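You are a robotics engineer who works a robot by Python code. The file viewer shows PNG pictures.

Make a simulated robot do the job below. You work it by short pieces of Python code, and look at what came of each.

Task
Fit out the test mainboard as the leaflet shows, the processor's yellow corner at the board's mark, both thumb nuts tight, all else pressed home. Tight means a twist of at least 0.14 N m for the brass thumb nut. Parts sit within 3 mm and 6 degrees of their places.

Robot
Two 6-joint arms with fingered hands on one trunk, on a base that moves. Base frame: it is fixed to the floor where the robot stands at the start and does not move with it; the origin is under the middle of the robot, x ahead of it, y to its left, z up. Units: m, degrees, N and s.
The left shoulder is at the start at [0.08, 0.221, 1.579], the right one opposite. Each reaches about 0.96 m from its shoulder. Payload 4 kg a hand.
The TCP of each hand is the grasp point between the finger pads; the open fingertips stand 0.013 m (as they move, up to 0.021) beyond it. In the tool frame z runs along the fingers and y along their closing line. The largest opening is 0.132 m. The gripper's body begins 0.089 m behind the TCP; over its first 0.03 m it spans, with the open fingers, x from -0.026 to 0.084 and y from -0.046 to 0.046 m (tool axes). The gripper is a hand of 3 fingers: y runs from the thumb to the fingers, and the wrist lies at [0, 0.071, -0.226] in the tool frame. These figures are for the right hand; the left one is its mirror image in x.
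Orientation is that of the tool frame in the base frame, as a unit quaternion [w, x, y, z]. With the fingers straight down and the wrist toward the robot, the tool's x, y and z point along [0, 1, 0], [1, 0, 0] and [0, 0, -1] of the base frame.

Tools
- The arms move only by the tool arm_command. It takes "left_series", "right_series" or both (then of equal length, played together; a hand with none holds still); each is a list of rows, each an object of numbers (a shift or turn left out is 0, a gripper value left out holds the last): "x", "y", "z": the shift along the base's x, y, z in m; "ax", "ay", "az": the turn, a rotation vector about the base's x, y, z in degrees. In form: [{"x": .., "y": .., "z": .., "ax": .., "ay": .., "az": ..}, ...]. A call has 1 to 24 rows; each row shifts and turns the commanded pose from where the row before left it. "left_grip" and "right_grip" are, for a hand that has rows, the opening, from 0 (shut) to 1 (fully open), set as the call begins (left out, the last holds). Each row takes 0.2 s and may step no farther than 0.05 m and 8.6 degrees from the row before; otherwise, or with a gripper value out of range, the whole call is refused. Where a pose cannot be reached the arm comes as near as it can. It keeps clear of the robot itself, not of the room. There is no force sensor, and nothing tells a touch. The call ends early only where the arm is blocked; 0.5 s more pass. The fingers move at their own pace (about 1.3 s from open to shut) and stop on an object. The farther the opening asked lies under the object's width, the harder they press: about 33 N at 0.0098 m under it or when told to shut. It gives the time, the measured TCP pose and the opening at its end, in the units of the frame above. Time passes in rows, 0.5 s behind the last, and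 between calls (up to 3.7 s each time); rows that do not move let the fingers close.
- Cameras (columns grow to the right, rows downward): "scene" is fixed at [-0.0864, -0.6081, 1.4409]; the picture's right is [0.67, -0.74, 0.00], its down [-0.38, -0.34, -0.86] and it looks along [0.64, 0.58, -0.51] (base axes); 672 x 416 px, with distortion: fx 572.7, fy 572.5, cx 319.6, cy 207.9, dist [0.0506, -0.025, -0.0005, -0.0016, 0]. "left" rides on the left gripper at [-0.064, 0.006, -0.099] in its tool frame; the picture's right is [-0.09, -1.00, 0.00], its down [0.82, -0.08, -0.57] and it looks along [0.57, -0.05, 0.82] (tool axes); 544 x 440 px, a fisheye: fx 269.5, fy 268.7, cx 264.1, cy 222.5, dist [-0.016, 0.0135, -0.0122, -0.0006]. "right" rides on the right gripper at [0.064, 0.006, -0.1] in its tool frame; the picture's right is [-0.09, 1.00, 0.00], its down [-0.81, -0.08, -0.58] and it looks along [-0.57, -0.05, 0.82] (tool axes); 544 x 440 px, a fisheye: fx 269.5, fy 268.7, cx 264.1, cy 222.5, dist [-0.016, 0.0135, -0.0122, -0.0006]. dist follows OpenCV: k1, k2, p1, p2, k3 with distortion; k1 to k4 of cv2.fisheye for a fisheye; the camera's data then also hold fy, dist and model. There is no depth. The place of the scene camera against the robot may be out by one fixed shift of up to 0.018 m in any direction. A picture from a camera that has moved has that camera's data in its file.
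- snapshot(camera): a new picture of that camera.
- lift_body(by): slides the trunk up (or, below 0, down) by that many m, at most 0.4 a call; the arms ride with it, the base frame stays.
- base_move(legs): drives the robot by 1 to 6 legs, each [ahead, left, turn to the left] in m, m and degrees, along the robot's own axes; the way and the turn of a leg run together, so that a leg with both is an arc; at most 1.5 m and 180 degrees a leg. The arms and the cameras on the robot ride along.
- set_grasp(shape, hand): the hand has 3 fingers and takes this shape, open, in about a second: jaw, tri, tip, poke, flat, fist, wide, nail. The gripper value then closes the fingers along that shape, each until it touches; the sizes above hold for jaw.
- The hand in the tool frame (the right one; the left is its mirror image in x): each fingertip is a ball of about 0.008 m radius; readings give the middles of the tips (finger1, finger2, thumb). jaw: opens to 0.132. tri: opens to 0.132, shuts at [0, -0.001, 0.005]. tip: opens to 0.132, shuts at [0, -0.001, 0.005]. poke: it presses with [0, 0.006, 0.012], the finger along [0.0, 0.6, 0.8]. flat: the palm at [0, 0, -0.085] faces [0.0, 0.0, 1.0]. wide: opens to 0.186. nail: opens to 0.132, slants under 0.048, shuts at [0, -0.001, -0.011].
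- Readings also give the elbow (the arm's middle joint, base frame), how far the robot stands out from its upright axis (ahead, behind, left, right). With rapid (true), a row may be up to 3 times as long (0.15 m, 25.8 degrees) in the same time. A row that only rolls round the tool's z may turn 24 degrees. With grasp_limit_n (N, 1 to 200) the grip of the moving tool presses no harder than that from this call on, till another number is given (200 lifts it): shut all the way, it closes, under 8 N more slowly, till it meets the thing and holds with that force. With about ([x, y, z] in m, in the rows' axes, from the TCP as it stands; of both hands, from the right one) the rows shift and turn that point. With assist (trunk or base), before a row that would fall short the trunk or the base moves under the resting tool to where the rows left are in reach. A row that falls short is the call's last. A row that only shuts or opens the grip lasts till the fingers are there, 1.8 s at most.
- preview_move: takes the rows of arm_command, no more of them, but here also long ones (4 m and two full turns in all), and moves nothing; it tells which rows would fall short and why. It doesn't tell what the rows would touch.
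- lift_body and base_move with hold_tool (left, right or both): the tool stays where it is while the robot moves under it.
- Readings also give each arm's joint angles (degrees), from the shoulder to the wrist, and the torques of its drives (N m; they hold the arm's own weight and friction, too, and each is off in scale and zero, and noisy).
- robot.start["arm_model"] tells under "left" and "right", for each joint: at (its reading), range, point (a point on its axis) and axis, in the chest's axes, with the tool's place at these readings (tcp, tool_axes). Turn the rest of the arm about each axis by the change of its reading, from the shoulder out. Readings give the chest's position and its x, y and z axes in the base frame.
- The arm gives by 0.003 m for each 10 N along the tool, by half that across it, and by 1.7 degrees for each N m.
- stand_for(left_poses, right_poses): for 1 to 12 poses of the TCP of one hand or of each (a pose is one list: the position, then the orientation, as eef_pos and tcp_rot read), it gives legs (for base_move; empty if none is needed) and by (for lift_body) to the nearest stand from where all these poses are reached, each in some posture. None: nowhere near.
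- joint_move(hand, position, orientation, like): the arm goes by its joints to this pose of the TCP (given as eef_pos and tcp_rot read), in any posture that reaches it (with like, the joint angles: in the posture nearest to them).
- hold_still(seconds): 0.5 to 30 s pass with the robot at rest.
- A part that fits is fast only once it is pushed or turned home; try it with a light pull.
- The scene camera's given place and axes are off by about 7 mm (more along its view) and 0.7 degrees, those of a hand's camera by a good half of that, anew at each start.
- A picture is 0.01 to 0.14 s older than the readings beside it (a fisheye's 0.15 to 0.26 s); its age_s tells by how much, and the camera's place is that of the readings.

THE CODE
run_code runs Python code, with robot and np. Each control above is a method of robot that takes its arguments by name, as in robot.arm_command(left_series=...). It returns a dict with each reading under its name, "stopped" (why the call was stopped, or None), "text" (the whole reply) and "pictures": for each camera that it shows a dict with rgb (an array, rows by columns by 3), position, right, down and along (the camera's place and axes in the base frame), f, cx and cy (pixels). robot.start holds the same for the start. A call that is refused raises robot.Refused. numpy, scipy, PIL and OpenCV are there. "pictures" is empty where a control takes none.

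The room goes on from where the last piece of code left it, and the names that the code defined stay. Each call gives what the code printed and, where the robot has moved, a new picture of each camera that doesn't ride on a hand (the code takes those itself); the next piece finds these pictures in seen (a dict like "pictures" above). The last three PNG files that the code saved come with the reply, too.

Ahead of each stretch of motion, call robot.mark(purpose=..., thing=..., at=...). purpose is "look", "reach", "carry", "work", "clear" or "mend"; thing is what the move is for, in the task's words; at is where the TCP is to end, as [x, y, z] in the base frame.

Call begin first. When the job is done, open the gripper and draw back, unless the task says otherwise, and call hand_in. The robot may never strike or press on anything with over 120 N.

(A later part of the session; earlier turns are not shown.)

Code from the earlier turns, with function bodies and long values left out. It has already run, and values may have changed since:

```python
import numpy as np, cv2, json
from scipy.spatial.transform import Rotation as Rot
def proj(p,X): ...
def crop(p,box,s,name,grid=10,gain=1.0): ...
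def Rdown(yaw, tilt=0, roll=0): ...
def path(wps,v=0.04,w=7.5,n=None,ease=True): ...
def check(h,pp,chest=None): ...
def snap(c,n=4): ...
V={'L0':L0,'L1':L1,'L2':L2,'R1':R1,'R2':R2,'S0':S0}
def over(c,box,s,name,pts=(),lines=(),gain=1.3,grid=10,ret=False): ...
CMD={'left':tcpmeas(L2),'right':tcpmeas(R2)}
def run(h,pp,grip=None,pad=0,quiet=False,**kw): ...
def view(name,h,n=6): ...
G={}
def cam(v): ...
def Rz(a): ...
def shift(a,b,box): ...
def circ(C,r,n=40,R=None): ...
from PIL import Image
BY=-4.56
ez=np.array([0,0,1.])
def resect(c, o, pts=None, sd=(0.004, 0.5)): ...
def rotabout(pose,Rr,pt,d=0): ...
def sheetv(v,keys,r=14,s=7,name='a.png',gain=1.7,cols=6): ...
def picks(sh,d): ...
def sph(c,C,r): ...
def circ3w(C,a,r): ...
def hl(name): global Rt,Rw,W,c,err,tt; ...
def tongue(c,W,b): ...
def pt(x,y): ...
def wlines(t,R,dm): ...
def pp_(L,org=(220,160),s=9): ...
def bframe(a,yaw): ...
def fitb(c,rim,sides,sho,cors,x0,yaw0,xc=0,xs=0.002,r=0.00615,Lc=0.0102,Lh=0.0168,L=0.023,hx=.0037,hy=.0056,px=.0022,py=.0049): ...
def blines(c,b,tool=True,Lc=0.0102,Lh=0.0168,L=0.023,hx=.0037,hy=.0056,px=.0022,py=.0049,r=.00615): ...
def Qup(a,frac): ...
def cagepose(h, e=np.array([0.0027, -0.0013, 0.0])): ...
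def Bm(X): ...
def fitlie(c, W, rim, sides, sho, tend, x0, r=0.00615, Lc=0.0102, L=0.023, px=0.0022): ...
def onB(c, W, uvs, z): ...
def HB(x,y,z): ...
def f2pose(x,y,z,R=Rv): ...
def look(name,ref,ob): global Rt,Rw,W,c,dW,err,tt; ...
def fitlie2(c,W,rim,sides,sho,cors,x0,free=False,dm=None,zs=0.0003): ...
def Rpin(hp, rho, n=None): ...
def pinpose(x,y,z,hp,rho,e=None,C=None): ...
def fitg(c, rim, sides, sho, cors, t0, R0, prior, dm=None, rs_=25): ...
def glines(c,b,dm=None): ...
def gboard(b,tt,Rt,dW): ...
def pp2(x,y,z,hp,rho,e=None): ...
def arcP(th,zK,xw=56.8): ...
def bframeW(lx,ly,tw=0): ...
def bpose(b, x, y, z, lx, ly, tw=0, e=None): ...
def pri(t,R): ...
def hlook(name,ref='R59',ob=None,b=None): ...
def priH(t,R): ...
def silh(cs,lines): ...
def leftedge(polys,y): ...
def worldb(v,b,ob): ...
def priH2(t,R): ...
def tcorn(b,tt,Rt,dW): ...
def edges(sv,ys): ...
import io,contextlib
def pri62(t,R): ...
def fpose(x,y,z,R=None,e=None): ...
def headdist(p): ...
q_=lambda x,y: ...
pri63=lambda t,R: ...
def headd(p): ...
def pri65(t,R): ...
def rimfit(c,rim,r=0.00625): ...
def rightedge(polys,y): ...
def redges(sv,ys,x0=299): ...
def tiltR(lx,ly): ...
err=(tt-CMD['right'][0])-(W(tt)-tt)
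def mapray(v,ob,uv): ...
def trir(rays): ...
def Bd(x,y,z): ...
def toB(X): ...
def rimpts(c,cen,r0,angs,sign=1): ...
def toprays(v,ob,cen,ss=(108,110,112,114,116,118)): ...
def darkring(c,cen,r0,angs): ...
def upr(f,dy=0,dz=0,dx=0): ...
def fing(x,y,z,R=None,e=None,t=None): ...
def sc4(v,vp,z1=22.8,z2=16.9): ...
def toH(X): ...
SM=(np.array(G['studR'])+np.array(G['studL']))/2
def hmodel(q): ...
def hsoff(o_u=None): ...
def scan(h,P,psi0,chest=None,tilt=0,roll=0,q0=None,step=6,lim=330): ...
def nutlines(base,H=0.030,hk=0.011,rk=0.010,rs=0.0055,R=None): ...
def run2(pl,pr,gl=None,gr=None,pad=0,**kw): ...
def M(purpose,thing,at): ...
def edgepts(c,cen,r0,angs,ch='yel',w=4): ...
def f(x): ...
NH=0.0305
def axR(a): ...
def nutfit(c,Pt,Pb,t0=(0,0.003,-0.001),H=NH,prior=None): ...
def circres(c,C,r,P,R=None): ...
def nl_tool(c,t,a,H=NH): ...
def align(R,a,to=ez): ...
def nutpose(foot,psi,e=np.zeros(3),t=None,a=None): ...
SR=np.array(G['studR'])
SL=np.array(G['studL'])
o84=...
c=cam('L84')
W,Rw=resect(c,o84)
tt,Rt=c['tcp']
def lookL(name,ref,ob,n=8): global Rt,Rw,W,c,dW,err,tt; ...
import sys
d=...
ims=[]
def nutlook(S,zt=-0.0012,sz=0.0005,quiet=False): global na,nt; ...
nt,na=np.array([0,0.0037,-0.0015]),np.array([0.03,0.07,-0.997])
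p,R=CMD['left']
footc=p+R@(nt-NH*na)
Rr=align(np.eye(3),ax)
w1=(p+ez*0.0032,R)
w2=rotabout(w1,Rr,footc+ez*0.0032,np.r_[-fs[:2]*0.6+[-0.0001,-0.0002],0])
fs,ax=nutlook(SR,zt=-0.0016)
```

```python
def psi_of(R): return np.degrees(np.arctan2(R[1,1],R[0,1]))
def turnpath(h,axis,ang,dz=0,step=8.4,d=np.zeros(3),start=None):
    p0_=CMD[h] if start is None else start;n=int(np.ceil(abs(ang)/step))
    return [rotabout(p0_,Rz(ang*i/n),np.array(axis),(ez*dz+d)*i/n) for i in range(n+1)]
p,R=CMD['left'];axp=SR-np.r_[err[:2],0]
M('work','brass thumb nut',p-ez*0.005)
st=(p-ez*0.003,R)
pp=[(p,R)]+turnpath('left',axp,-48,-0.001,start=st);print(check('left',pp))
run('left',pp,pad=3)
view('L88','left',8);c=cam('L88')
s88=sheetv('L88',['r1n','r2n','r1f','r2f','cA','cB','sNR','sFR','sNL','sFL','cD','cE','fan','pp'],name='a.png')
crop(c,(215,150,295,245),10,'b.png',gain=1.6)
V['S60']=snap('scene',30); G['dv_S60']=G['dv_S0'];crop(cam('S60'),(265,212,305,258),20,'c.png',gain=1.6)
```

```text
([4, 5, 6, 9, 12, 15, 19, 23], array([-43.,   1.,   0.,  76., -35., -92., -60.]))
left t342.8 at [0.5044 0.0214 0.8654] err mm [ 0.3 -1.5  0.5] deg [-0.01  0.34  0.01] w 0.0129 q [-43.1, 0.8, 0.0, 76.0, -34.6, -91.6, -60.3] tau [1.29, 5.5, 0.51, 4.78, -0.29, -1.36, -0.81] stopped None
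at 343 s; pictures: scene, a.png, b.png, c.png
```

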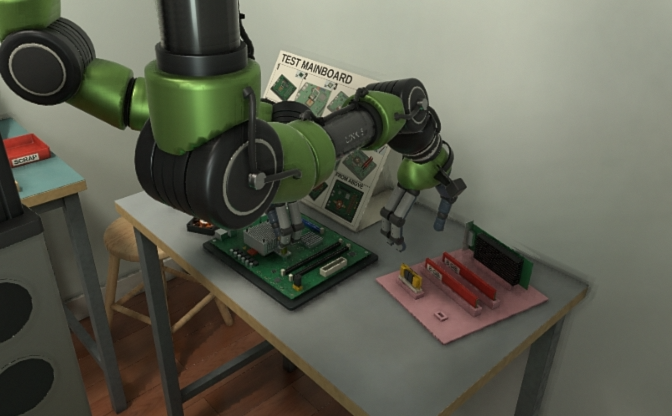

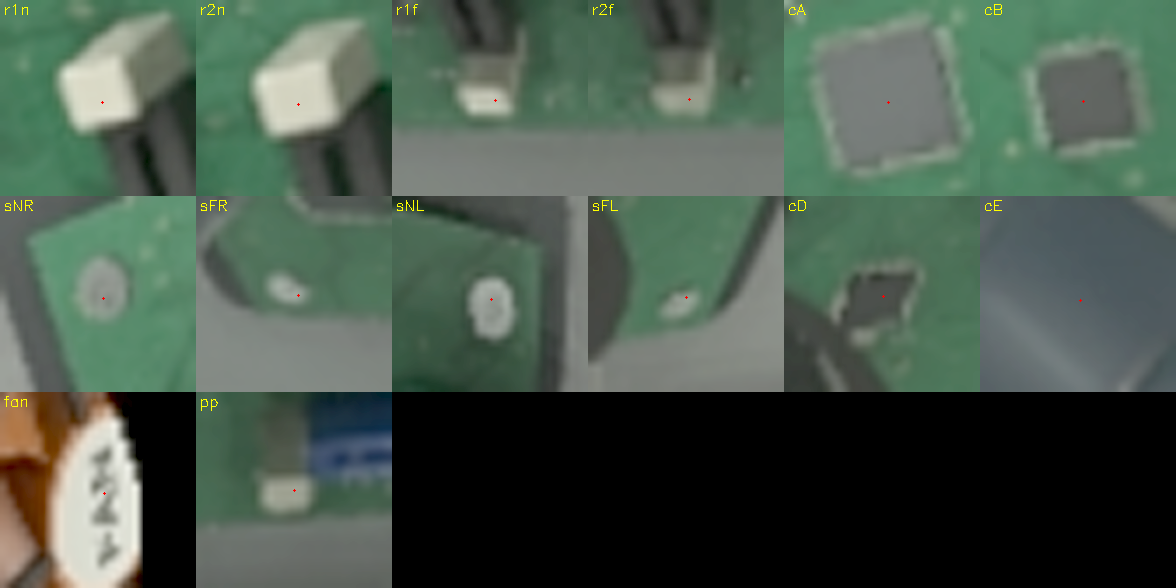

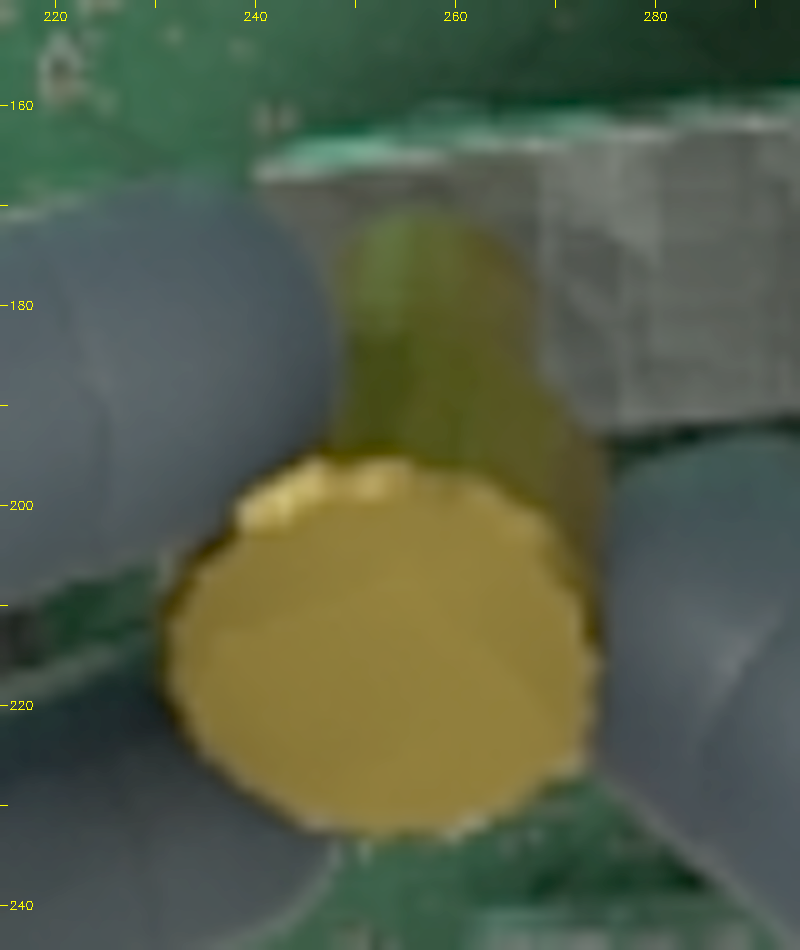

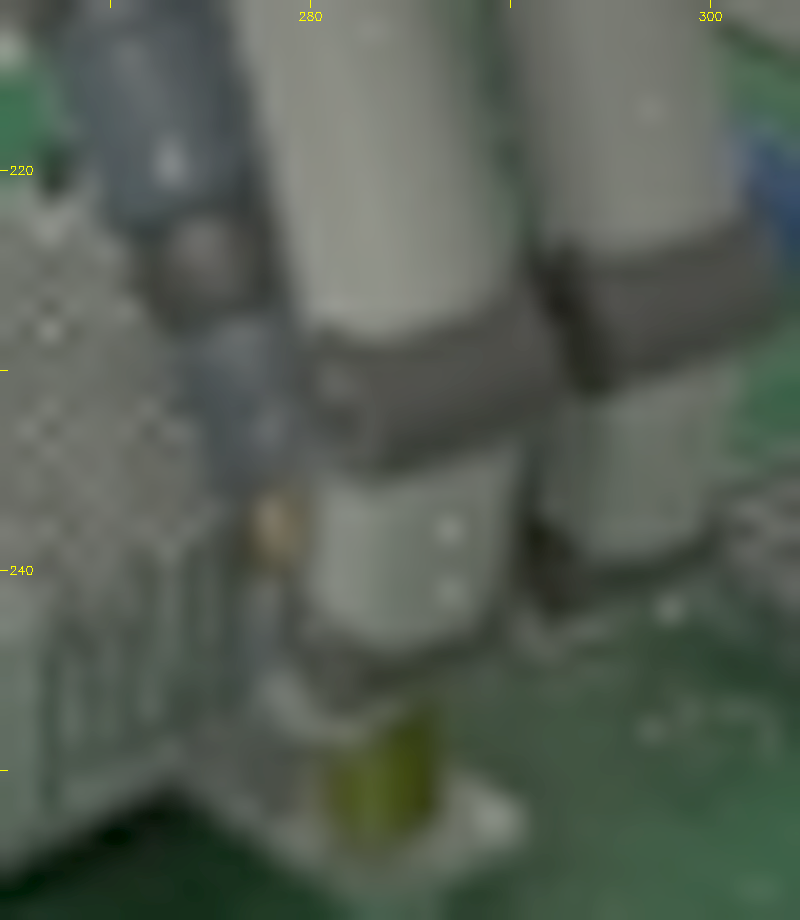

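```python
o88L=picks(s88,dict(r1n=(97,96),r2n=(293,99),r1f=(487,101),r2f=(683,101),cA=(886,99),cB=(1086,100),sNR=(101,289),sFR=(288,290),sNL=(492,308),sFL=(680,303),cD=(880,298),pp=(287,495)))
o88L=lookL('L88','L88',o88L)
def nutlook(S,zt=-0.0012,sz=0.0005,extra=()):
    global nt,na
    for it in range(3):
        t0=proj(c,(tt+Rt@nt)[None])[0];b0=proj(c,(tt+Rt@(nt-NH*na))[None])[0]
        Pt=edgepts(c,t0,20.5,np.arange(-5,200,10),w=4);Pb=edgepts(c,b0,10.3,np.arange(235,346,10),w=3)
        if len(extra): Pt=np.vstack([Pt]+[extra]*3)
        with contextlib.redirect_stdout(io.StringIO() if it<2 else sys.stdout):
            nt,na=nutfit(c,Pt,Pb,t0=nt,prior=lambda t,a:[(t[2]-zt)/sz])
    foot=tt+Rt@(nt-NH*na);fs=foot-W(S);print('foot-stud',(fs*1e3).round(2),'top-stud',((tt+Rt@nt-W(S))*1e3).round(2),'axis',(Rw.T@Rt@na).round(3));return fs,Rw.T@Rt@na
fs,ax=nutlook(SR,zt=-0.001,extra=pp_([(380,458),(470,475),(290,470)],(215,150),10))
def onaxis(S,uv,rng=(-0.012,0.04)):
    zs=np.arange(rng[0],rng[1],0.0001);q=proj(c,np.array([W(S+ez*z) for z in zs]));e=np.linalg.norm(q-uv,axis=1);i=e.argmin();return round(zs[i]*1e3,1),(uv-q[i]).round(1)
print('foot on axis',onaxis(SR,proj(c,(tt+Rt@(nt-NH*na))[None])[0]),'top',onaxis(SR,proj(c,(tt+Rt@nt)[None])[0]))
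over(c,(215,150,295,245),10,'a.png',lines=nl_tool(c,nt,na)+[circ(W(SR-ez*0.0085),0.002),circ(W(SR),0.002)],gain=1.6)
```

```text
L88 n 12 max res 0.7 err [ 0.49 -1.08 -0.63] tips [[-0.0118, 0.0145, 0.0039], [0.0112, 0.0114, 0.0043], [-0.0001, -0.013, 0.0028]]
TOOL top [-0.82  3.43 -1.8 ] foot [-2.06  2.1  28.65] tilt x,y deg [2.3 2.5] rms 1.36
foot-stud [-0.1  -0.02 -5.  ] top-stud [-0.52  0.24 25.49] axis [-0.013  0.008  1.   ]
foot on axis (np.float64(-5.2), array([-0.1,  0. ])) top (np.float64(24.8), array([ 0.1, -0.1]))
at 343 s; pictures: a.png
```

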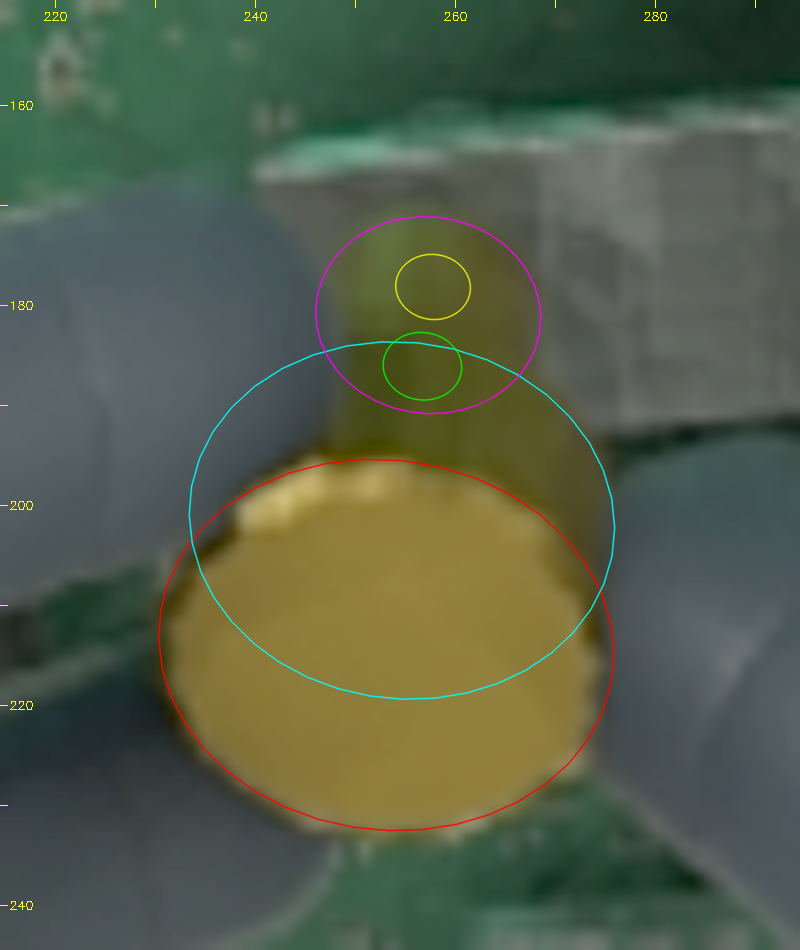

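```python
print(psi_of(CMD['left'][1]));axp=SR-np.r_[err[:2],0]*0.5-np.array([0.0002,-0.0005,0])
pp=turnpath('left',axp,-82,-0.003);print(check('left',pp))
run('left',pp,pad=3)
view('L89','left',8);c=cam('L89')
s89=sheetv('L89',['r1n','r2n','r1f','r2f','cA','cB','sNR','sFR','sNL','sFL','cD','cE','wNR','wFR','wFL','pp'],name='a.png')
crop(c,(215,150,295,245),10,'b.png',gain=1.6)
V['S61']=snap('scene',30); G['dv_S61']=G['dv_S0'];crop(cam('S61'),(265,212,305,258),20,'c.png',gain=1.6)
```

```text
-108.29465595641358
([23, 27, 32, 37, 42, 48, 53, 58, 52, 41, 28], array([ -36.,   -9.,    0.,   86.,  -19.,  -43., -143.]))
left t345.5 at [0.5078 0.0172 0.8633] err mm [ 1.8 -1.6  1.4] deg [ 0.36 -0.35  0.31] w 0.0135 q [-36.3, -9.0, 0.0, 85.9, -19.9, -43.0, -141.9] tau [2.73, 4.94, 0.5, 5.87, -0.77, 0.05, -0.48] stopped None
at 346 s; pictures: scene, a.png, b.png, c.png
```

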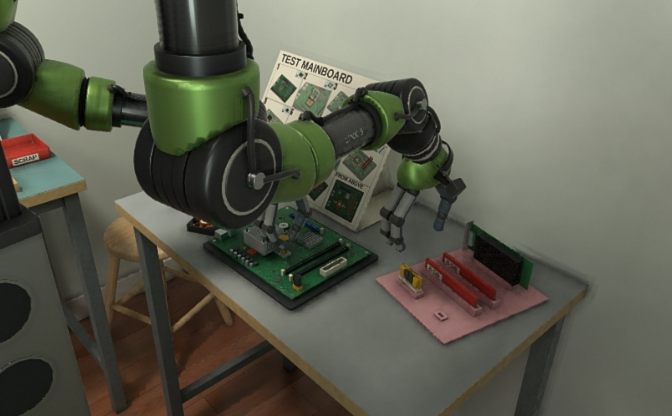

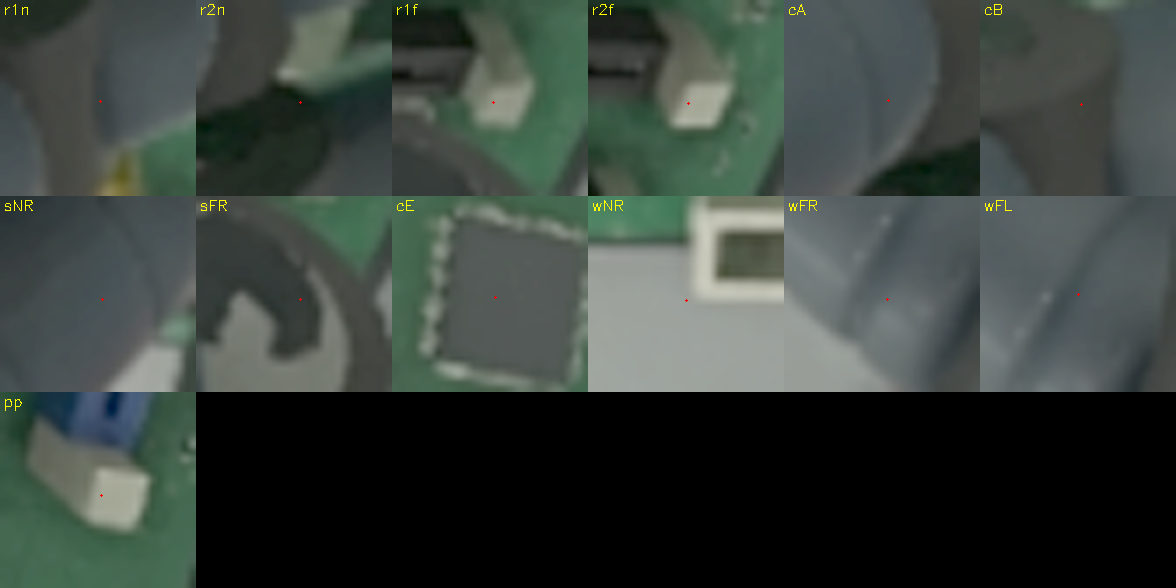

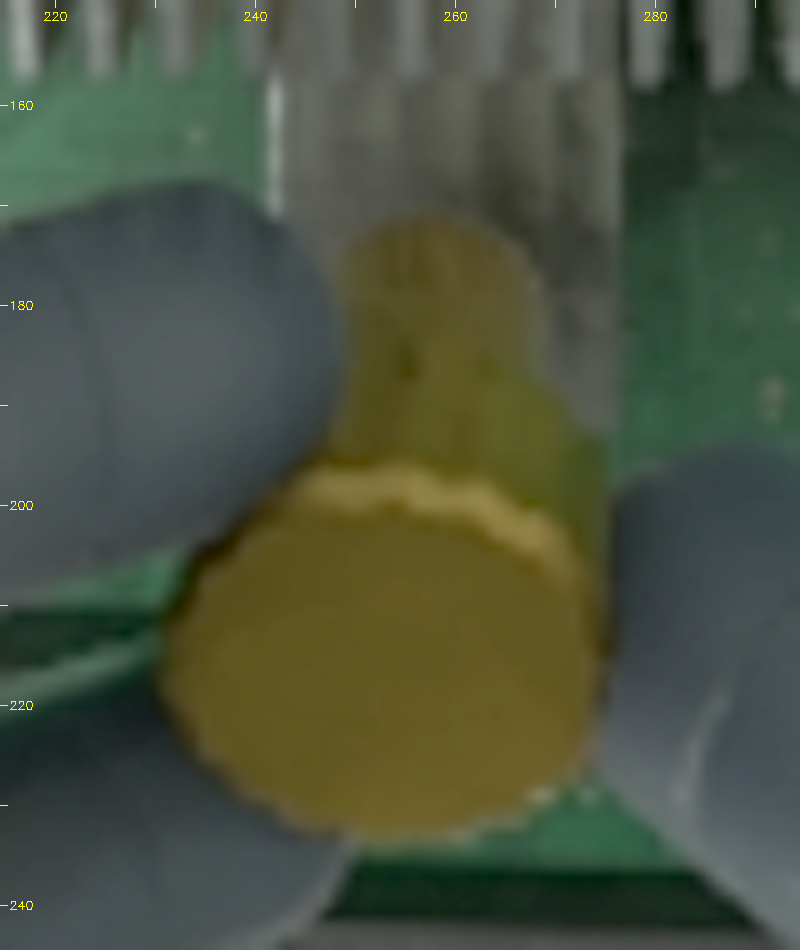

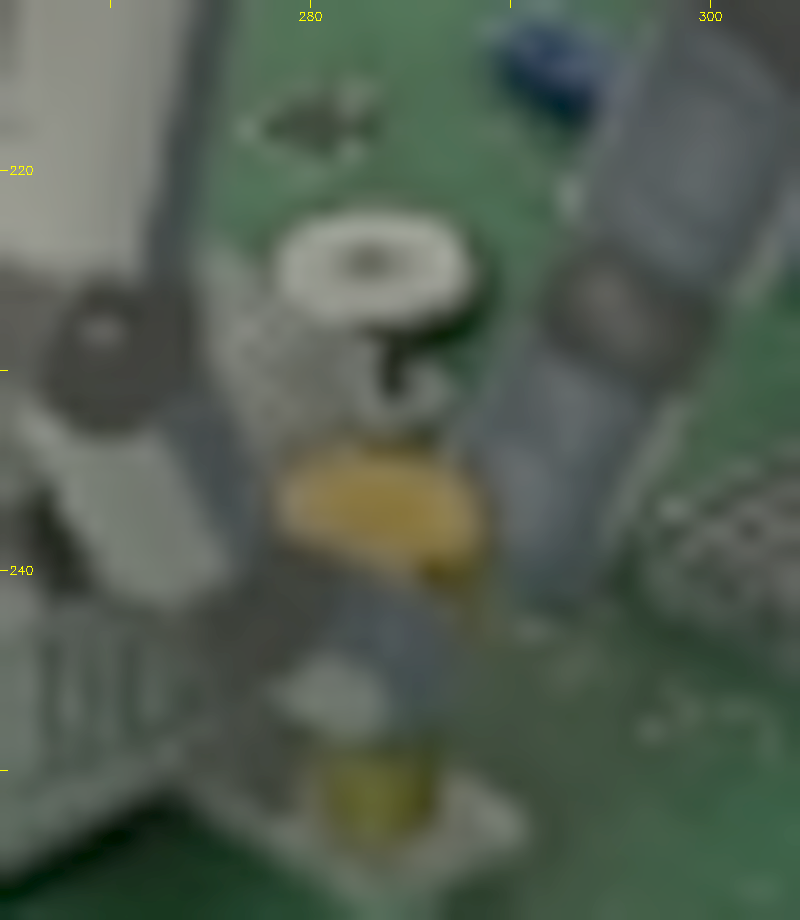

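```python
o89L=picks(s89,dict(r1f=(500,106),r2f=(697,105),cE=(510,297),wNR=(692,301),pp=(117,498)))
o89L=lookL('L89','L89',o89L)
fs,ax=nutlook(SR,zt=-0.0015,extra=pp_([(380,464),(480,480),(310,470)],(215,150),10))
print('foot on axis',onaxis(SR,proj(c,(tt+Rt@(nt-NH*na))[None])[0]),'top',onaxis(SR,proj(c,(tt+Rt@nt)[None])[0]))
Image.fromarray(cv2.resize(c['rgb'],None,fx=2,fy=2,interpolation=cv2.INTER_CUBIC)).save('a.png')
def yel(v): 
    im=V[v]['rgb'].astype(float);return (im[...,0]+im[...,1])/2-im[...,2]
for v in('S58','S59','S60','S61'): print(v,'foot',yel(v)[248:258,282:286].mean(1).round(),'top',yel(v)[229:238,281:286].mean(1).round())
ims=[over(cam(v),(275,228,295,262),16,'b.png',gain=1.5) for v in('S59','S60','S61')]
Image.fromarray(np.hstack(ims)).save('b.png')
```

```text
L89 n 5 max res 0.5 err [ 0.69 -1.32  1.12] tips [[-0.0118, 0.0145, 0.0039], [0.0112, 0.0114, 0.0043], [-0.0001, -0.013, 0.0028]]
TOOL top [-1.25  3.24 -2.97] foot [-2.36  2.05 27.49] tilt x,y deg [2.1 2.2] rms 1.47
foot-stud [ 0.49  0.13 -5.13] top-stud [ 0.69  0.68 25.36] axis [0.008 0.021 1.   ]
foot on axis (np.float64(-5.5), array([0.9, 0.1])) top (np.float64(24.2), array([1.3, 0.1]))
S58 foot [38. 37. 32. 23. 14.  9.  7.  6.  6.  6.] top [ 6.  6. 12. 27. 46. 60. 64. 64. 62.]
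S59 foot [41. 40. 33. 22. 13.  9.  8.  7.  6.  5.] top [ 6.  8. 18. 35. 52. 61. 63. 61. 52.]
S60 foot [15. 21. 27. 29. 27. 21. 14. 10.  8.  6.] top [5. 4. 4. 3. 3. 3. 4. 5. 7.]
S61 foot [ 6. 15. 26. 33. 33. 26. 18. 11.  8.  6.] top [ 5.  5.  5.  7. 13. 26. 42. 54. 55.]
at 346 s; pictures: a.png, b.png
```

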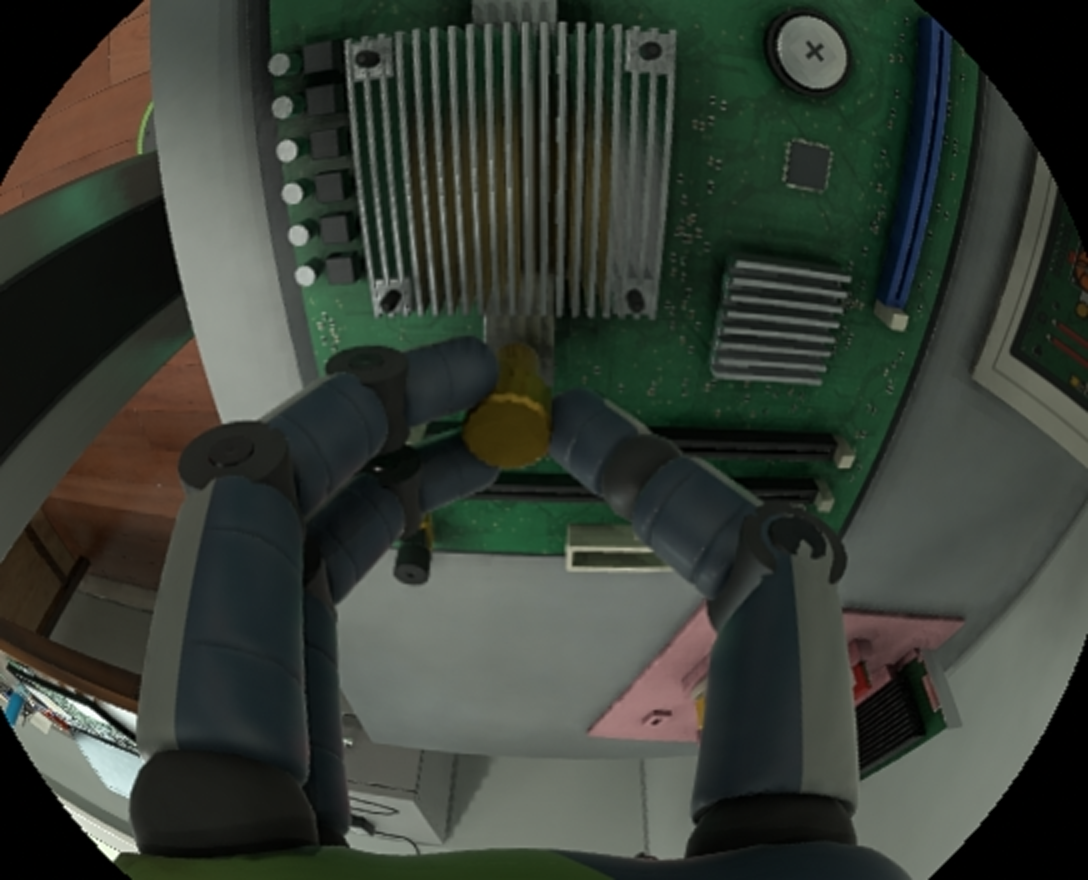

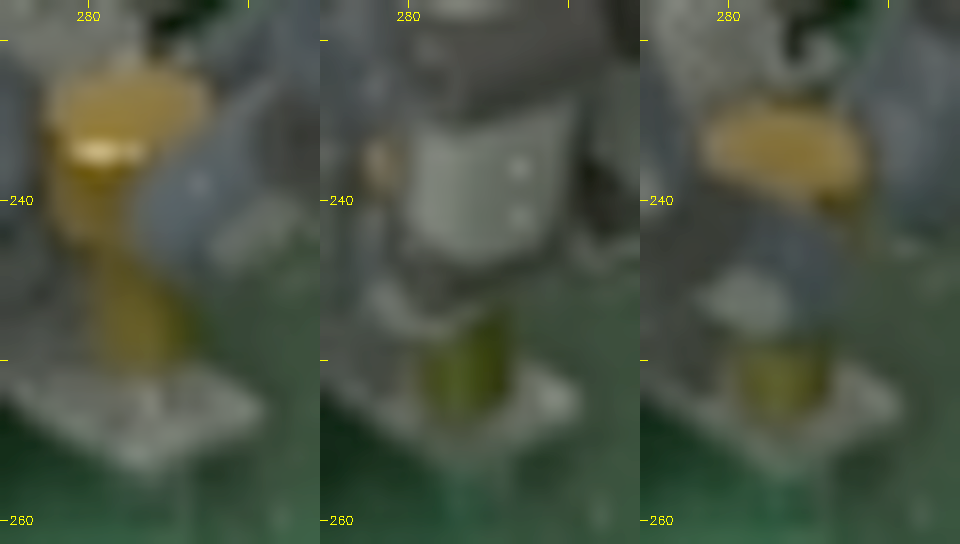

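```python
p,R=CMD['left'];z=R[:,2]
for nm,row in (('pure',dict(ax=-z[0]*20,ay=-z[1]*20,az=-z[2]*20)),('shift',dict(x=0.001,z=0.001,ax=-z[0]*20,ay=-z[1]*20,az=-z[2]*20)),('vert',dict(az=20.))):
    try: print(nm,robot.preview_move(left_series=[{k:float(v) for k,v in row.items()}])['text'][:300])
    except Exception as e: print(nm,'ERR',e)
print(R.round(3))
```

```text
pure every row is in reach
left fingertips at the last pose, as now bent (base frame): [[0.489, 0.027, 0.858], [0.495, 0.004, 0.859], [0.518, 0.02, 0.858]]
shift every row is in reach
left fingertips at the last pose, as now bent (base frame): [[0.49, 0.027, 0.859], [0.496, 0.004, 0.86], [0.519, 0.02, 0.859]]
vert every row is in reach
left fingertips at the last pose, as now bent (base frame): [[0.489, 0.027, 0.858], [0.495, 0.004, 0.859], [0.518, 0.02, 0.858]]
[[-0.176 -0.983 -0.056]
 [-0.983  0.179 -0.053]
 [ 0.062  0.046 -0.997]]
at 346 s; pictures: scene
```

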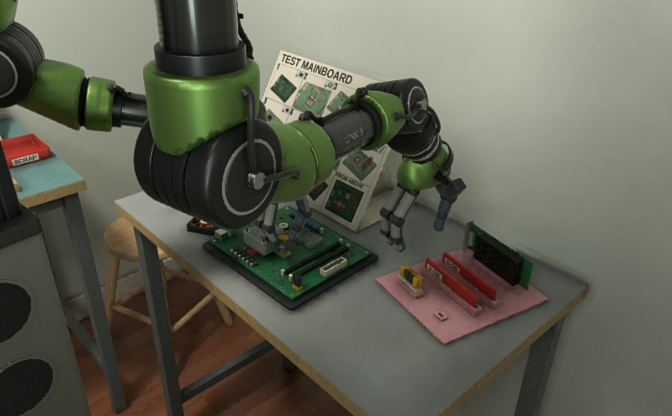

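```python
NC=np.array([0,0.0028,0]);eL=np.array([0.0003,-0.001,0])
def knobpose(S,psi,z,tilt=0):
    R=Rdown(psi,tilt);p=np.r_[S[:2],0]-R@(NC+[0,0,0.0043])-eL;p[2]+=z;return (p,R)   # z: height of the tips' middle
def back(S,psi0,psi1,z1,tilt=0,lift=0.005,gr=0.028,pad=2):
    p,R=CMD['left'];n=int(np.ceil(abs(psi1-psi0)/22))
    zt=max(z1,p[2]-0.0043)+lift
    pp=[(p,R),(p,R),knobpose(S,psi0,zt,tilt)]+[knobpose(S,psi0+(psi1-psi0)*i/n,zt,tilt) for i in range(1,n+1)]+[knobpose(S,psi1,z1,tilt)]
    print(check('left',pp))
    try: return run('left',pp,grip=gr,pad=pad)
    except robot.Refused as e:
        print('refused',e)
        pp=[(p,R),(p,R)]+path([pp[2]]+[knobpose(S,psi0+(psi1-psi0)*i/8,zt,tilt) for i in range(1,9)]+[pp[-1]],w=8.3,ease=False)
        raise
back(SR,-190.3,-56,0.861)
o90L=lookL('L90','L84',o84)
fs,ax=nutlook(SR,zt=0.0,sz=0.002)
print('foot on axis',onaxis(SR,proj(c,(tt+Rt@(nt-NH*na))[None])[0]),'top',onaxis(SR,proj(c,(tt+Rt@nt)[None])[0]))
over(c,(205,150,305,245),10,'a.png',lines=nl_tool(c,nt,na),gain=1.6)
```

```text
([28, 28, 33, 58, 45, 33, 22, 13, 6, 1, 2], array([ -37.,   11.,    0.,   63.,  -13., -112.,  -19.]))
left t349.0 at [0.4999 0.0204 0.868 ] err mm [-1.4 -1.6  2.7] deg [0.08 0.14 0.55] w 0.0297 q [-37.4, 10.3, 0.0, 64.3, -12.4, -112.9, -18.8] tau [1.69, 9.39, 0.49, 3.44, 0.05, 0.49, -0.25] stopped None
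L90 n 8 max res 1.1 err [-1.9  -0.7   2.69] tips [[-0.0122, 0.0219, 0.0053], [0.0125, 0.022, 0.0049], [0.0, -0.0224, 0.003]]
TOOL top [2.16 4.1  2.44] foot [ 1.69  4.3  32.94] tilt x,y deg [ 0.9 -0.4] rms 0.64
foot-stud [ 0.08  0.21 -5.61] top-stud [ 0.42  0.58 24.88] axis [0.008 0.008 1.   ]
foot on axis (np.float64(-5.2), array([0.2, 0. ])) top (np.float64(25.7), array([0.4, 0.1]))
at 349 s; pictures: scene, a.png
```

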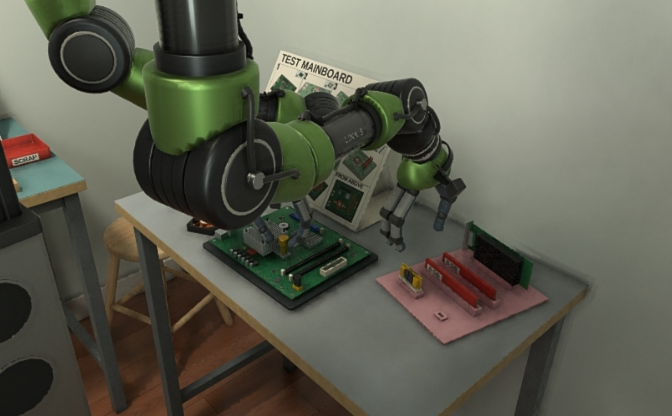

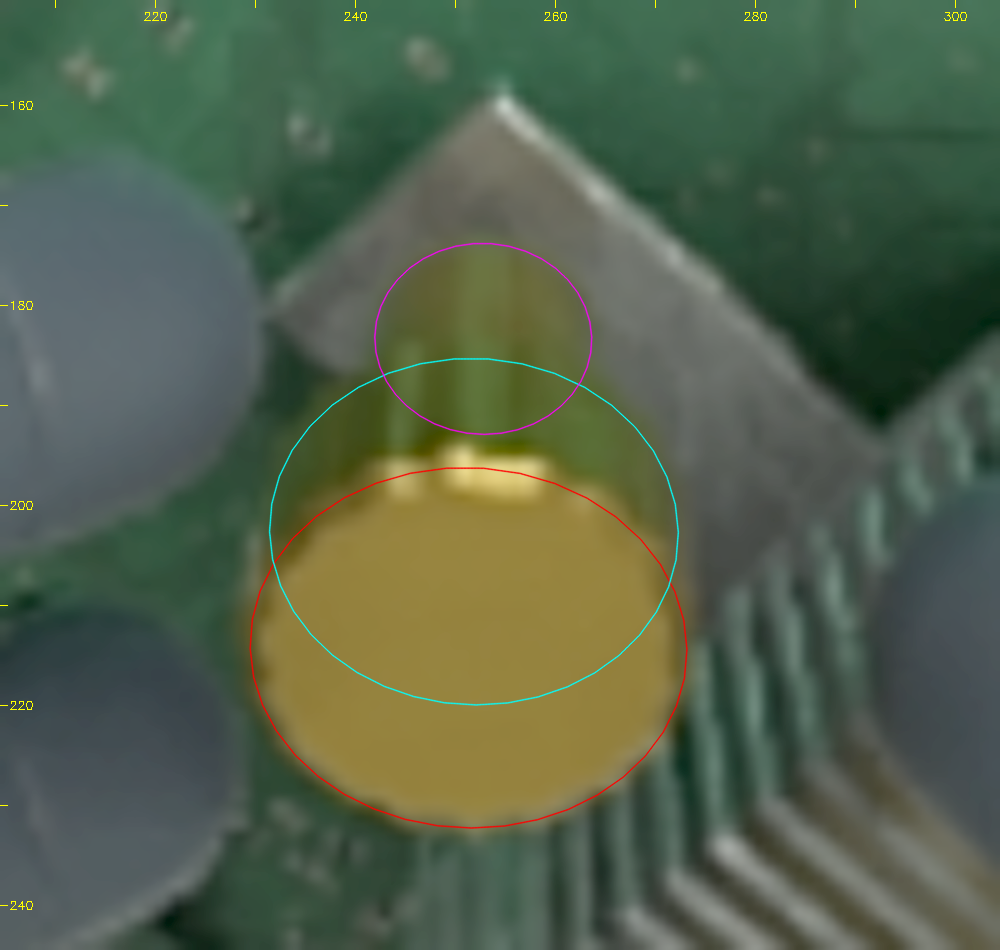

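```python
EL={'R':([-195,-108,-56],[[0.0007,-0.0013,0.0],[0.0005,-0.0011,-0.0003],[-0.0017,-0.0007,0.0024]])}
ek='R'
def eLf(psi): xs,ys=EL[ek];return np.array([np.interp(psi,xs,[y[i] for y in ys]) for i in range(3)])
def knobpose(S,psi,z,tilt=0):
    R=Rdown(psi,tilt);p=np.r_[S[:2],0]-R@(NC+[0,0,0.0043])-eLf(psi);p[2]+=z;return (p,R)
def stroke(S,psi0,psi1,z0,z1,tilt=0,step=14,lim=15,pad=2,gr=0.006):
    n=int(np.ceil(abs(psi1-psi0)/step));k0=knobpose(S,psi0,z0,tilt)
    pp=[CMD['left'],k0,k0,k0,k0,k0]+[knobpose(S,psi0+(psi1-psi0)*i/n,z0+(z1-z0)*i/n,tilt) for i in range(1,n+1)]
    ms,q=check('left',pp);assert min(ms)>=0,ms
    return run('left',pp,grip=gr,pad=pad,grasp_limit_n=lim)
stroke(SR,-56,-192,0.8617,0.8610)
o91L=lookL('L91','L89',o89L)
nt,na=np.array([0,0.003,0.0]),np.array([0,0,-1.])
fs,ax=nutlook(SR,zt=0.0,sz=0.002)
print('foot on axis',onaxis(SR,proj(c,(tt+Rt@(nt-NH*na))[None])[0]),'top',onaxis(SR,proj(c,(tt+Rt@nt)[None])[0]))
over(c,(205,150,305,245),10,'a.png',lines=nl_tool(c,nt,na),gain=1.6)
V['S62']=snap('scene',30); G['dv_S62']=G['dv_S0']
for v in('S61','S62'): print(v,'foot',yel(v)[248:258,282:286].mean(1).round(),'top',yel(v)[229:238,281:286].mean(1).round())
```

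```text
left t352.7 at [0.5058 0.0176 0.8653] err mm [ 0.6 -1.8 -0. ] deg [0.09 0.07 0.55] w 0.0189 q [-39.1, -9.6, 0.0, 86.3, -26.0, -43.2, -138.5] tau [1.72, 5.45, 0.38, 6.72, -0.54, 0.03, -0.33] stopped None
L91 n 5 max res 0.5 err [ 0.77 -1.   -0.98] tips [[-0.0117, 0.013, 0.003], [0.0117, 0.012, 0.0043], [0.0, -0.0141, 0.0018]]
TOOL top [9.41 2.68 7.36] foot [ 2.77  2.21 37.13] tilt x,y deg [12.6  0.9] rms 6.86
foot-stud [ 1.000e-02 -2.540e+00 -1.345e+01] top-stud [-1.69 -9.   16.31] axis [-0.054 -0.211  0.976]
foot on axis (np.float64(-8.4), array([0.7, 0.1])) top (np.float64(29.4), array([-0.4, -0. ]))
S61 foot [ 6. 15. 26. 33. 33. 26. 18. 11.  8.  6.] top [ 5.  5.  5.  7. 13. 26. 42. 54. 55.]
S62 foot [ 9. 18. 27. 32. 31. 25. 18. 12.  9.  6.] top [ 5.  5.  5.  6. 10. 21. 37. 50. 54.]
at 353 s; pictures: scene, a.png
```

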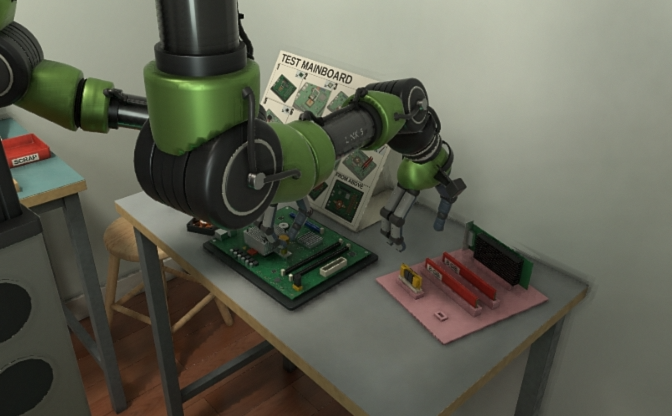

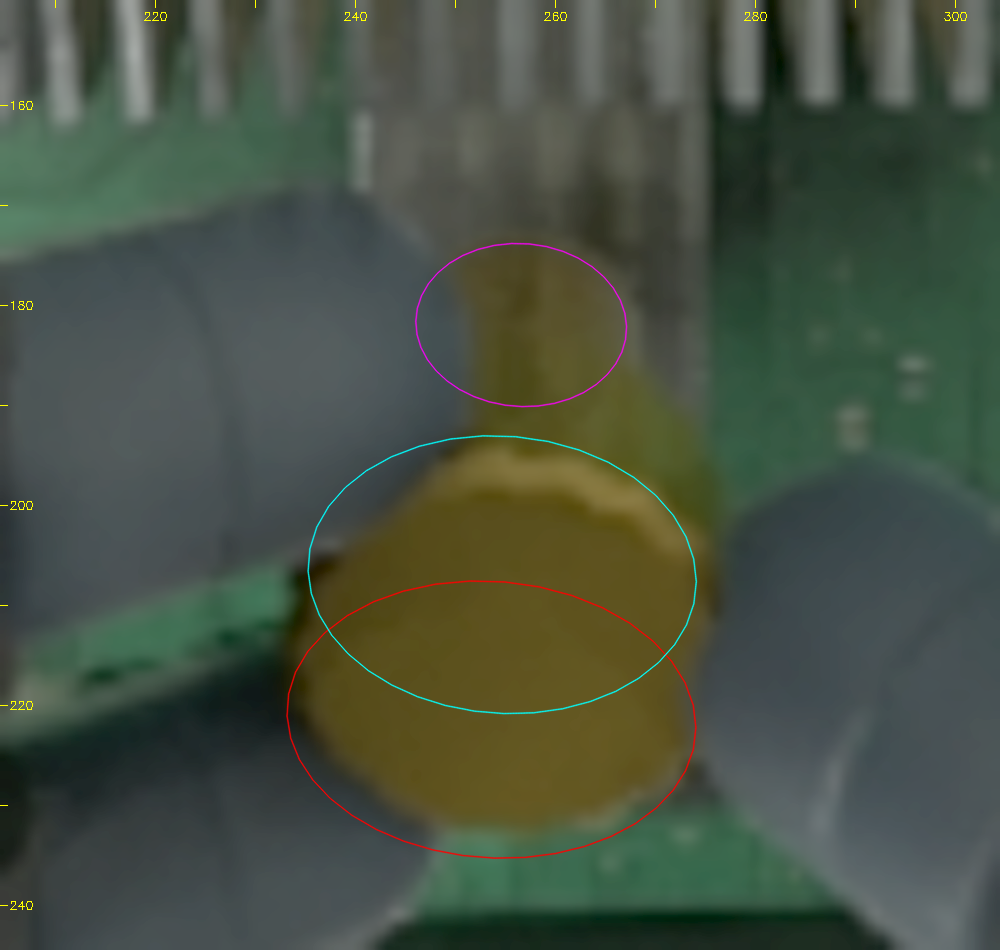

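```python
back(SR,-192,-56,0.8605)
o92L=lookL('L92','L90',o90L)
def topcen(v,guess=None):
    # silhouette of the knob's far half and the foot's apex, as image shifts against the first free view
    return None
def nutz(vref,obref,v,ob,S,ztop0,box=(228,205,276,238),boxf=(240,168,266,183)):
    out=[]
    for bx_,z0 in((box,ztop0),(boxf,ztop0-0.0305)):
        f=lambda p:dict(rgb=np.dstack([np.clip(((p['rgb'][...,0].astype(float)+p['rgb'][...,1])/2-p['rgb'][...,2])*3,0,255).astype(np.uint8)]*3))
        sh,cc=shift(f(V[vref]),f(V[v]),bx_)
        with contextlib.redirect_stdout(io.StringIO()):
            ca,cb=cam(vref),cam(v);Wa,_=resect(ca,{k:obref[k] for k in ob if k in obref});Wb,_=resect(cb,{k:ob[k] for k in ob if k in obref})
        uv=proj(ca,Wa(S+ez*z0)[None])[0]+sh
        zs=np.arange(-0.006,0.003,0.00002);q=proj(cb,np.array([Wb(S+ez*(z0+z)) for z in zs]));i=np.linalg.norm(q-uv,axis=1).argmin();out.append((round(zs[i]*1e3,2),(uv-q[i]).round(2).tolist(),cc))
    return out
print(nutz('L90',o90L,'L92',o92L,SR,0.025))
crop(c,(205,150,305,245),10,'a.png',gain=1.6)
```

```text
([32, 32, 31, 56, 46, 33, 22, 13, 6, 2, 3], array([ -37.,   11.,    0.,   63.,  -13., -112.,  -19.]))
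left t356.4 at [0.5034 0.0214 0.8686] err mm [ 0.1 -0.3  6.2] deg [0.59 0.42 0.55] w 0.0274 q [-37.2, 11.3, 0.0, 63.0, -12.8, -113.0, -19.0] tau [-0.07, 7.74, 0.6, 1.97, 0.74, 0.67, -0.39] stopped None
L92 n 6 max res 1.5 err [ 0.74 -0.14  5.81] tips [[-0.0121, 0.0226, 0.0055], [0.0122, 0.0214, 0.0048], [-0.0005, -0.0219, 0.004]]
[(np.float64(2.98), [-10.76, 37.25], 0), (np.float64(-6.0), [1.18, -13.83], 0)]
at 356 s; pictures: scene, a.png
```

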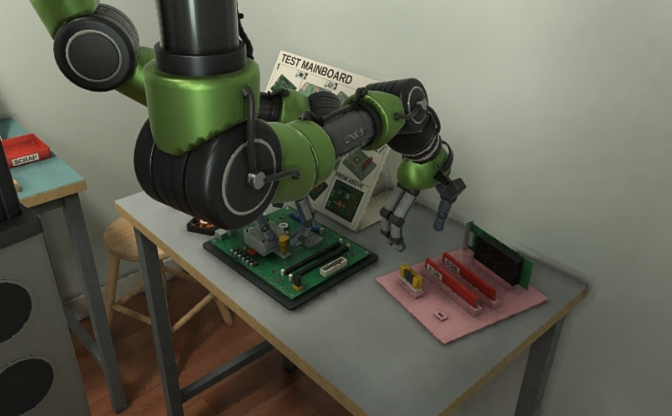

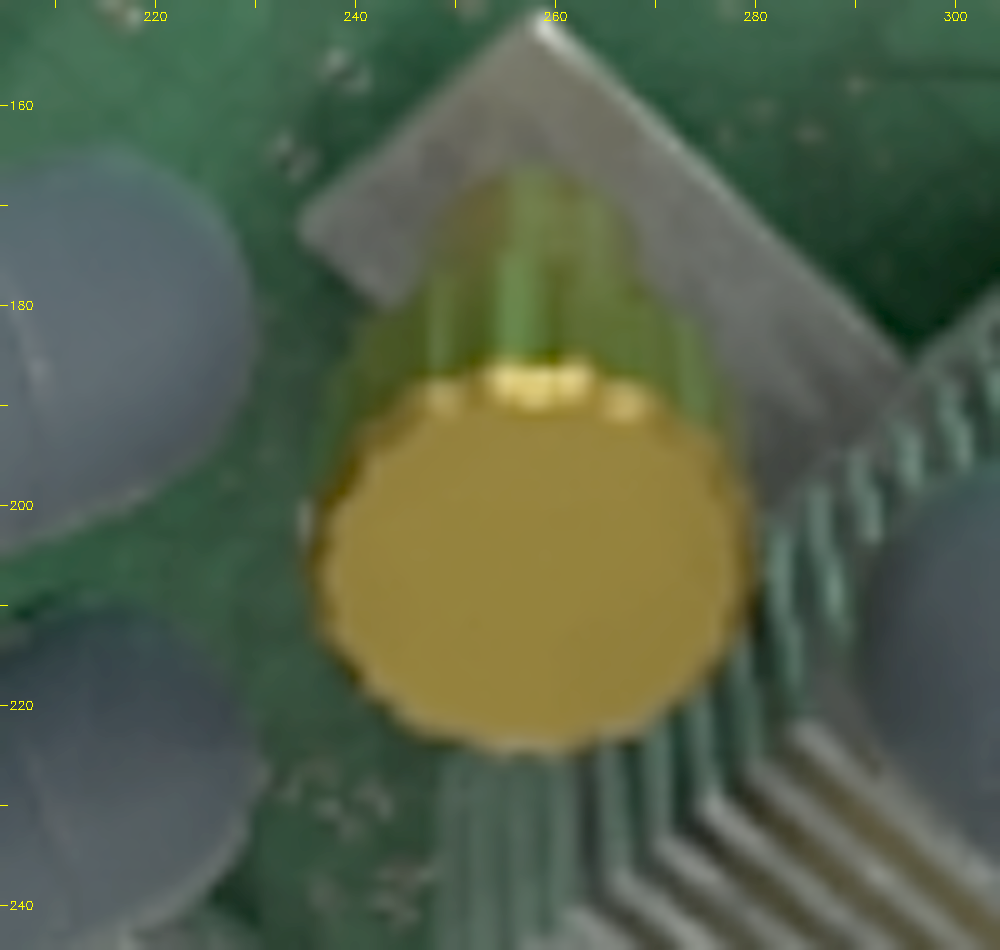

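```python
def chanY(p): 
    im=p['rgb'].astype(np.float32);return (im[...,0]+im[...,1])/2-im[...,2]
def warpmatch(A,B,pa,pb,r,R=3):
    T=cv2.getRectSubPix(A,(2*r[0]+1,2*r[1]+1),tuple(map(float,pa)));best=None
    def cost(d):
        S_=cv2.getRectSubPix(B,(2*r[0]+1,2*r[1]+1),(float(pb[0]+d[0]),float(pb[1]+d[1])));a=(T-T.mean())/T.std();b=(S_-S_.mean())/S_.std();return -(a*b).mean()
    from scipy.optimize import minimize
    s=minimize(cost,[0.3,0.3],method='Nelder-Mead',options=dict(xatol=0.01,fatol=1e-6,initial_simplex=[[0,0],[1,0],[0,1]]));return np.array(pb)+s.x,-s.fun
def nutz(vref,obref,v,ob,S,ztop0,tabkey=None):
    ca,cb=cam(vref),cam(v)
    with contextlib.redirect_stdout(io.StringIO()):
        ks=[k for k in ob if k in obref];Wa,_=resect(ca,{k:obref[k] for k in ks});Wb,_=resect(cb,{k:ob[k] for k in ks})
    A,B=chanY(ca),chanY(cb);out=[]
    for z0,r,off in((ztop0,(26,15),(0,8)),(ztop0-0.0305,(13,7),(0,-7))):
        pa=proj(ca,Wa(S+ez*z0)[None])[0];pb=proj(cb,Wb(S+ez*z0)[None])[0]
        uv,cc=warpmatch(A,B,pa+off,pb+off,r);uv=uv-off
        zs=np.arange(-0.006,0.003,0.00002);q=proj(cb,np.array([Wb(S+ez*(z0+z)) for z in zs]));i=np.linalg.norm(q-uv,axis=1).argmin();out.append((float(round(zs[i]*1e3,2)),(uv-q[i]).round(2).tolist(),float(round(cc,3))))
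    # the tab's corner as a check
    g=lambda c_:c_['rgb'].astype(np.float32).mean(2)
    X=S+Rz(BY)@np.array([-0.009,-0.009*np.sign(SM[1]-S[1]),-0.0085]);pa=proj(ca,Wa(X)[None])[0];pb=proj(cb,Wb(X)[None])[0]
    uv,cc=warpmatch(g(ca),g(cb),pa,pb,(8,6));out.append(('tab',(uv-pb).round(2).tolist(),float(round(cc,3))))
    return out
print(nutz('L90',o90L,'L92',o92L,SR,0.025))
print({k:(proj(c,W(G[k])[None])[0]-o92L[k]).round(1).tolist() for k in o92L})
nt,na=Rt.T@(W(SR+ez*0.0245)-tt),np.array([0,0,-1.])
fs,ax=nutlook(SR,zt=nt[2],sz=0.002)
print('foot on axis',onaxis(SR,proj(c,(tt+Rt@(nt-NH*na))[None])[0]),'top',onaxis(SR,proj(c,(tt+Rt@nt)[None])[0]))
```

```text
[(-0.34, [0.14, -0.0], 0.996), (-0.86, [0.25, 0.0], 0.998), ('tab', [-0.85, -1.28], 0.973)]
{'r1n': [0.1, -0.1], 'r2n': [0.1, -0.1], 'cB': [-0.4, -0.1], 'sFR': [0.1, 0.1], 'sNL': [-0.5, 1.4], 'sFL': [1.1, -0.1]}
TOOL top [-1.58  1.46  4.01] foot [-2.12  2.1  34.5 ] tilt x,y deg [ 1.  -1.2] rms 0.57
foot-stud [ 0.2   0.42 -6.99] top-stud [ 0.47  0.95 23.5 ] axis [0.006 0.013 1.   ]
foot on axis (np.float64(-6.0), array([ 0.4, -0. ])) top (np.float64(24.8), array([0.9, 0.1]))
at 356 s; pictures: none, as the robot has not moved
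```

```python
def knobpose(S,psi,z,tilt=0):
    R=Rdown(psi,tilt);p=np.r_[S[:2],0]-R@(NC+[0,0,0.0043])-eLf(psi);p[2]+=z;return (p,R)
for nm,S in(('R',SR),('L',SL)):
    for tilt in(0,4,7,10):
        o=scan('left',np.r_[S[:2],0.8655],-90,tilt=tilt);print(nm,tilt,min(o),max(o),'min margin mid',min(v[0] for k,v in o.items() if -100<k<60))
print(Rdown(0,5).round(3))
def clear_block(S,pose_,tips,top=0.8548):
    # least gap (mm) of the three distal links to the fin block and its pins
    p,R=pose_;out=[]
    for t,r,sg in zip(tips,(0.0085,0.0085,0.010),(1,1,-1)):
        P=np.array([p+R@(np.array(t)+s*np.array([0,sg*0.68,-0.73])) for s in np.linspace(0,0.024,13)])
        Q=(P-np.r_[SM[:2],0])@Rz(BY);d=np.linalg.norm(np.maximum(np.c_[np.abs(Q[:,:2])-0.030,Q[:,2]-top],0),axis=1)
        d2=np.linalg.norm(np.c_[np.abs(Q[:,:2])-0.025,np.maximum(Q[:,2]-top-0.0055,0)],axis=1)-0.0015
        out.append(round(float(min(d.min(),d2.min())-r)*1e3,1))
    return out
TC=[(-0.0118,0.0135,0.0042),(0.0118,0.0125,0.0042),(0,-0.0135,0.003)];TO=[(-0.012,0.020,0.005),(0.012,0.020,0.005),(0,-0.021,0.004)]
def ideal(S,psi,z,tilt): R=Rdown(psi,tilt);return (np.r_[S[:2],z]-R@(NC+[0,0,0.0043]),R)
for psi in range(95,-70,-10): print(psi,clear_block(SR,ideal(SR,psi,0.8603,5),TC),clear_block(SR,ideal(SR,psi,0.8603,5),TO))
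```

```text
R 0 -204 138 min margin mid 1
R 4 -204 138 min margin mid 3
R 7 -204 138 min margin mid 5
R 10 -204 138 min margin mid 7
L 0 -192 -42 min margin mid 1
L 4 -192 156 min margin mid 1
L 7 -186 156 min margin mid 3
L 10 -186 156 min margin mid 6
[[ 0.     0.996  0.087]
 [ 1.     0.     0.   ]
 [ 0.     0.087 -0.996]]
95 [3.4, 7.2, 28.9] [-1.3, 1.3, 36.0]
85 [4.9, 5.5, 29.1] [-0.3, -0.4, 36.3]
75 [6.6, 4.0, 28.9] [1.4, -1.4, 35.9]
65 [8.7, 2.8, 28.1] [3.7, -1.9, 34.8]
55 [11.1, 1.9, 26.9] [6.2, -2.0, 33.0]
45 [13.7, 1.3, 25.3] [9.4, -2.0, 30.6]
35 [16.5, 1.1, 23.3] [12.8, -1.8, 27.7]
25 [19.4, 1.3, 20.9] [16.5, -1.3, 24.3]
15 [22.1, 1.8, 18.4] [20.1, -0.2, 20.6]
5 [24.4, 2.7, 15.7] [23.5, 1.5, 16.6]
-5 [26.4, 4.0, 12.9] [26.6, 3.8, 12.5]
-15 [28.0, 5.6, 10.2] [29.4, 6.6, 8.5]
-25 [29.3, 7.6, 7.5] [31.7, 9.8, 4.5]
-35 [30.0, 9.8, 5.0] [33.4, 13.2, 0.9]
-45 [30.3, 12.2, 2.7] [34.7, 16.7, -2.7]
-55 [30.2, 14.7, 1.0] [35.3, 20.2, -4.5]
-65 [29.6, 17.3, -0.4] [35.2, 23.6, -5.9]
at 356 s; pictures: none, as the robot has not moved
```

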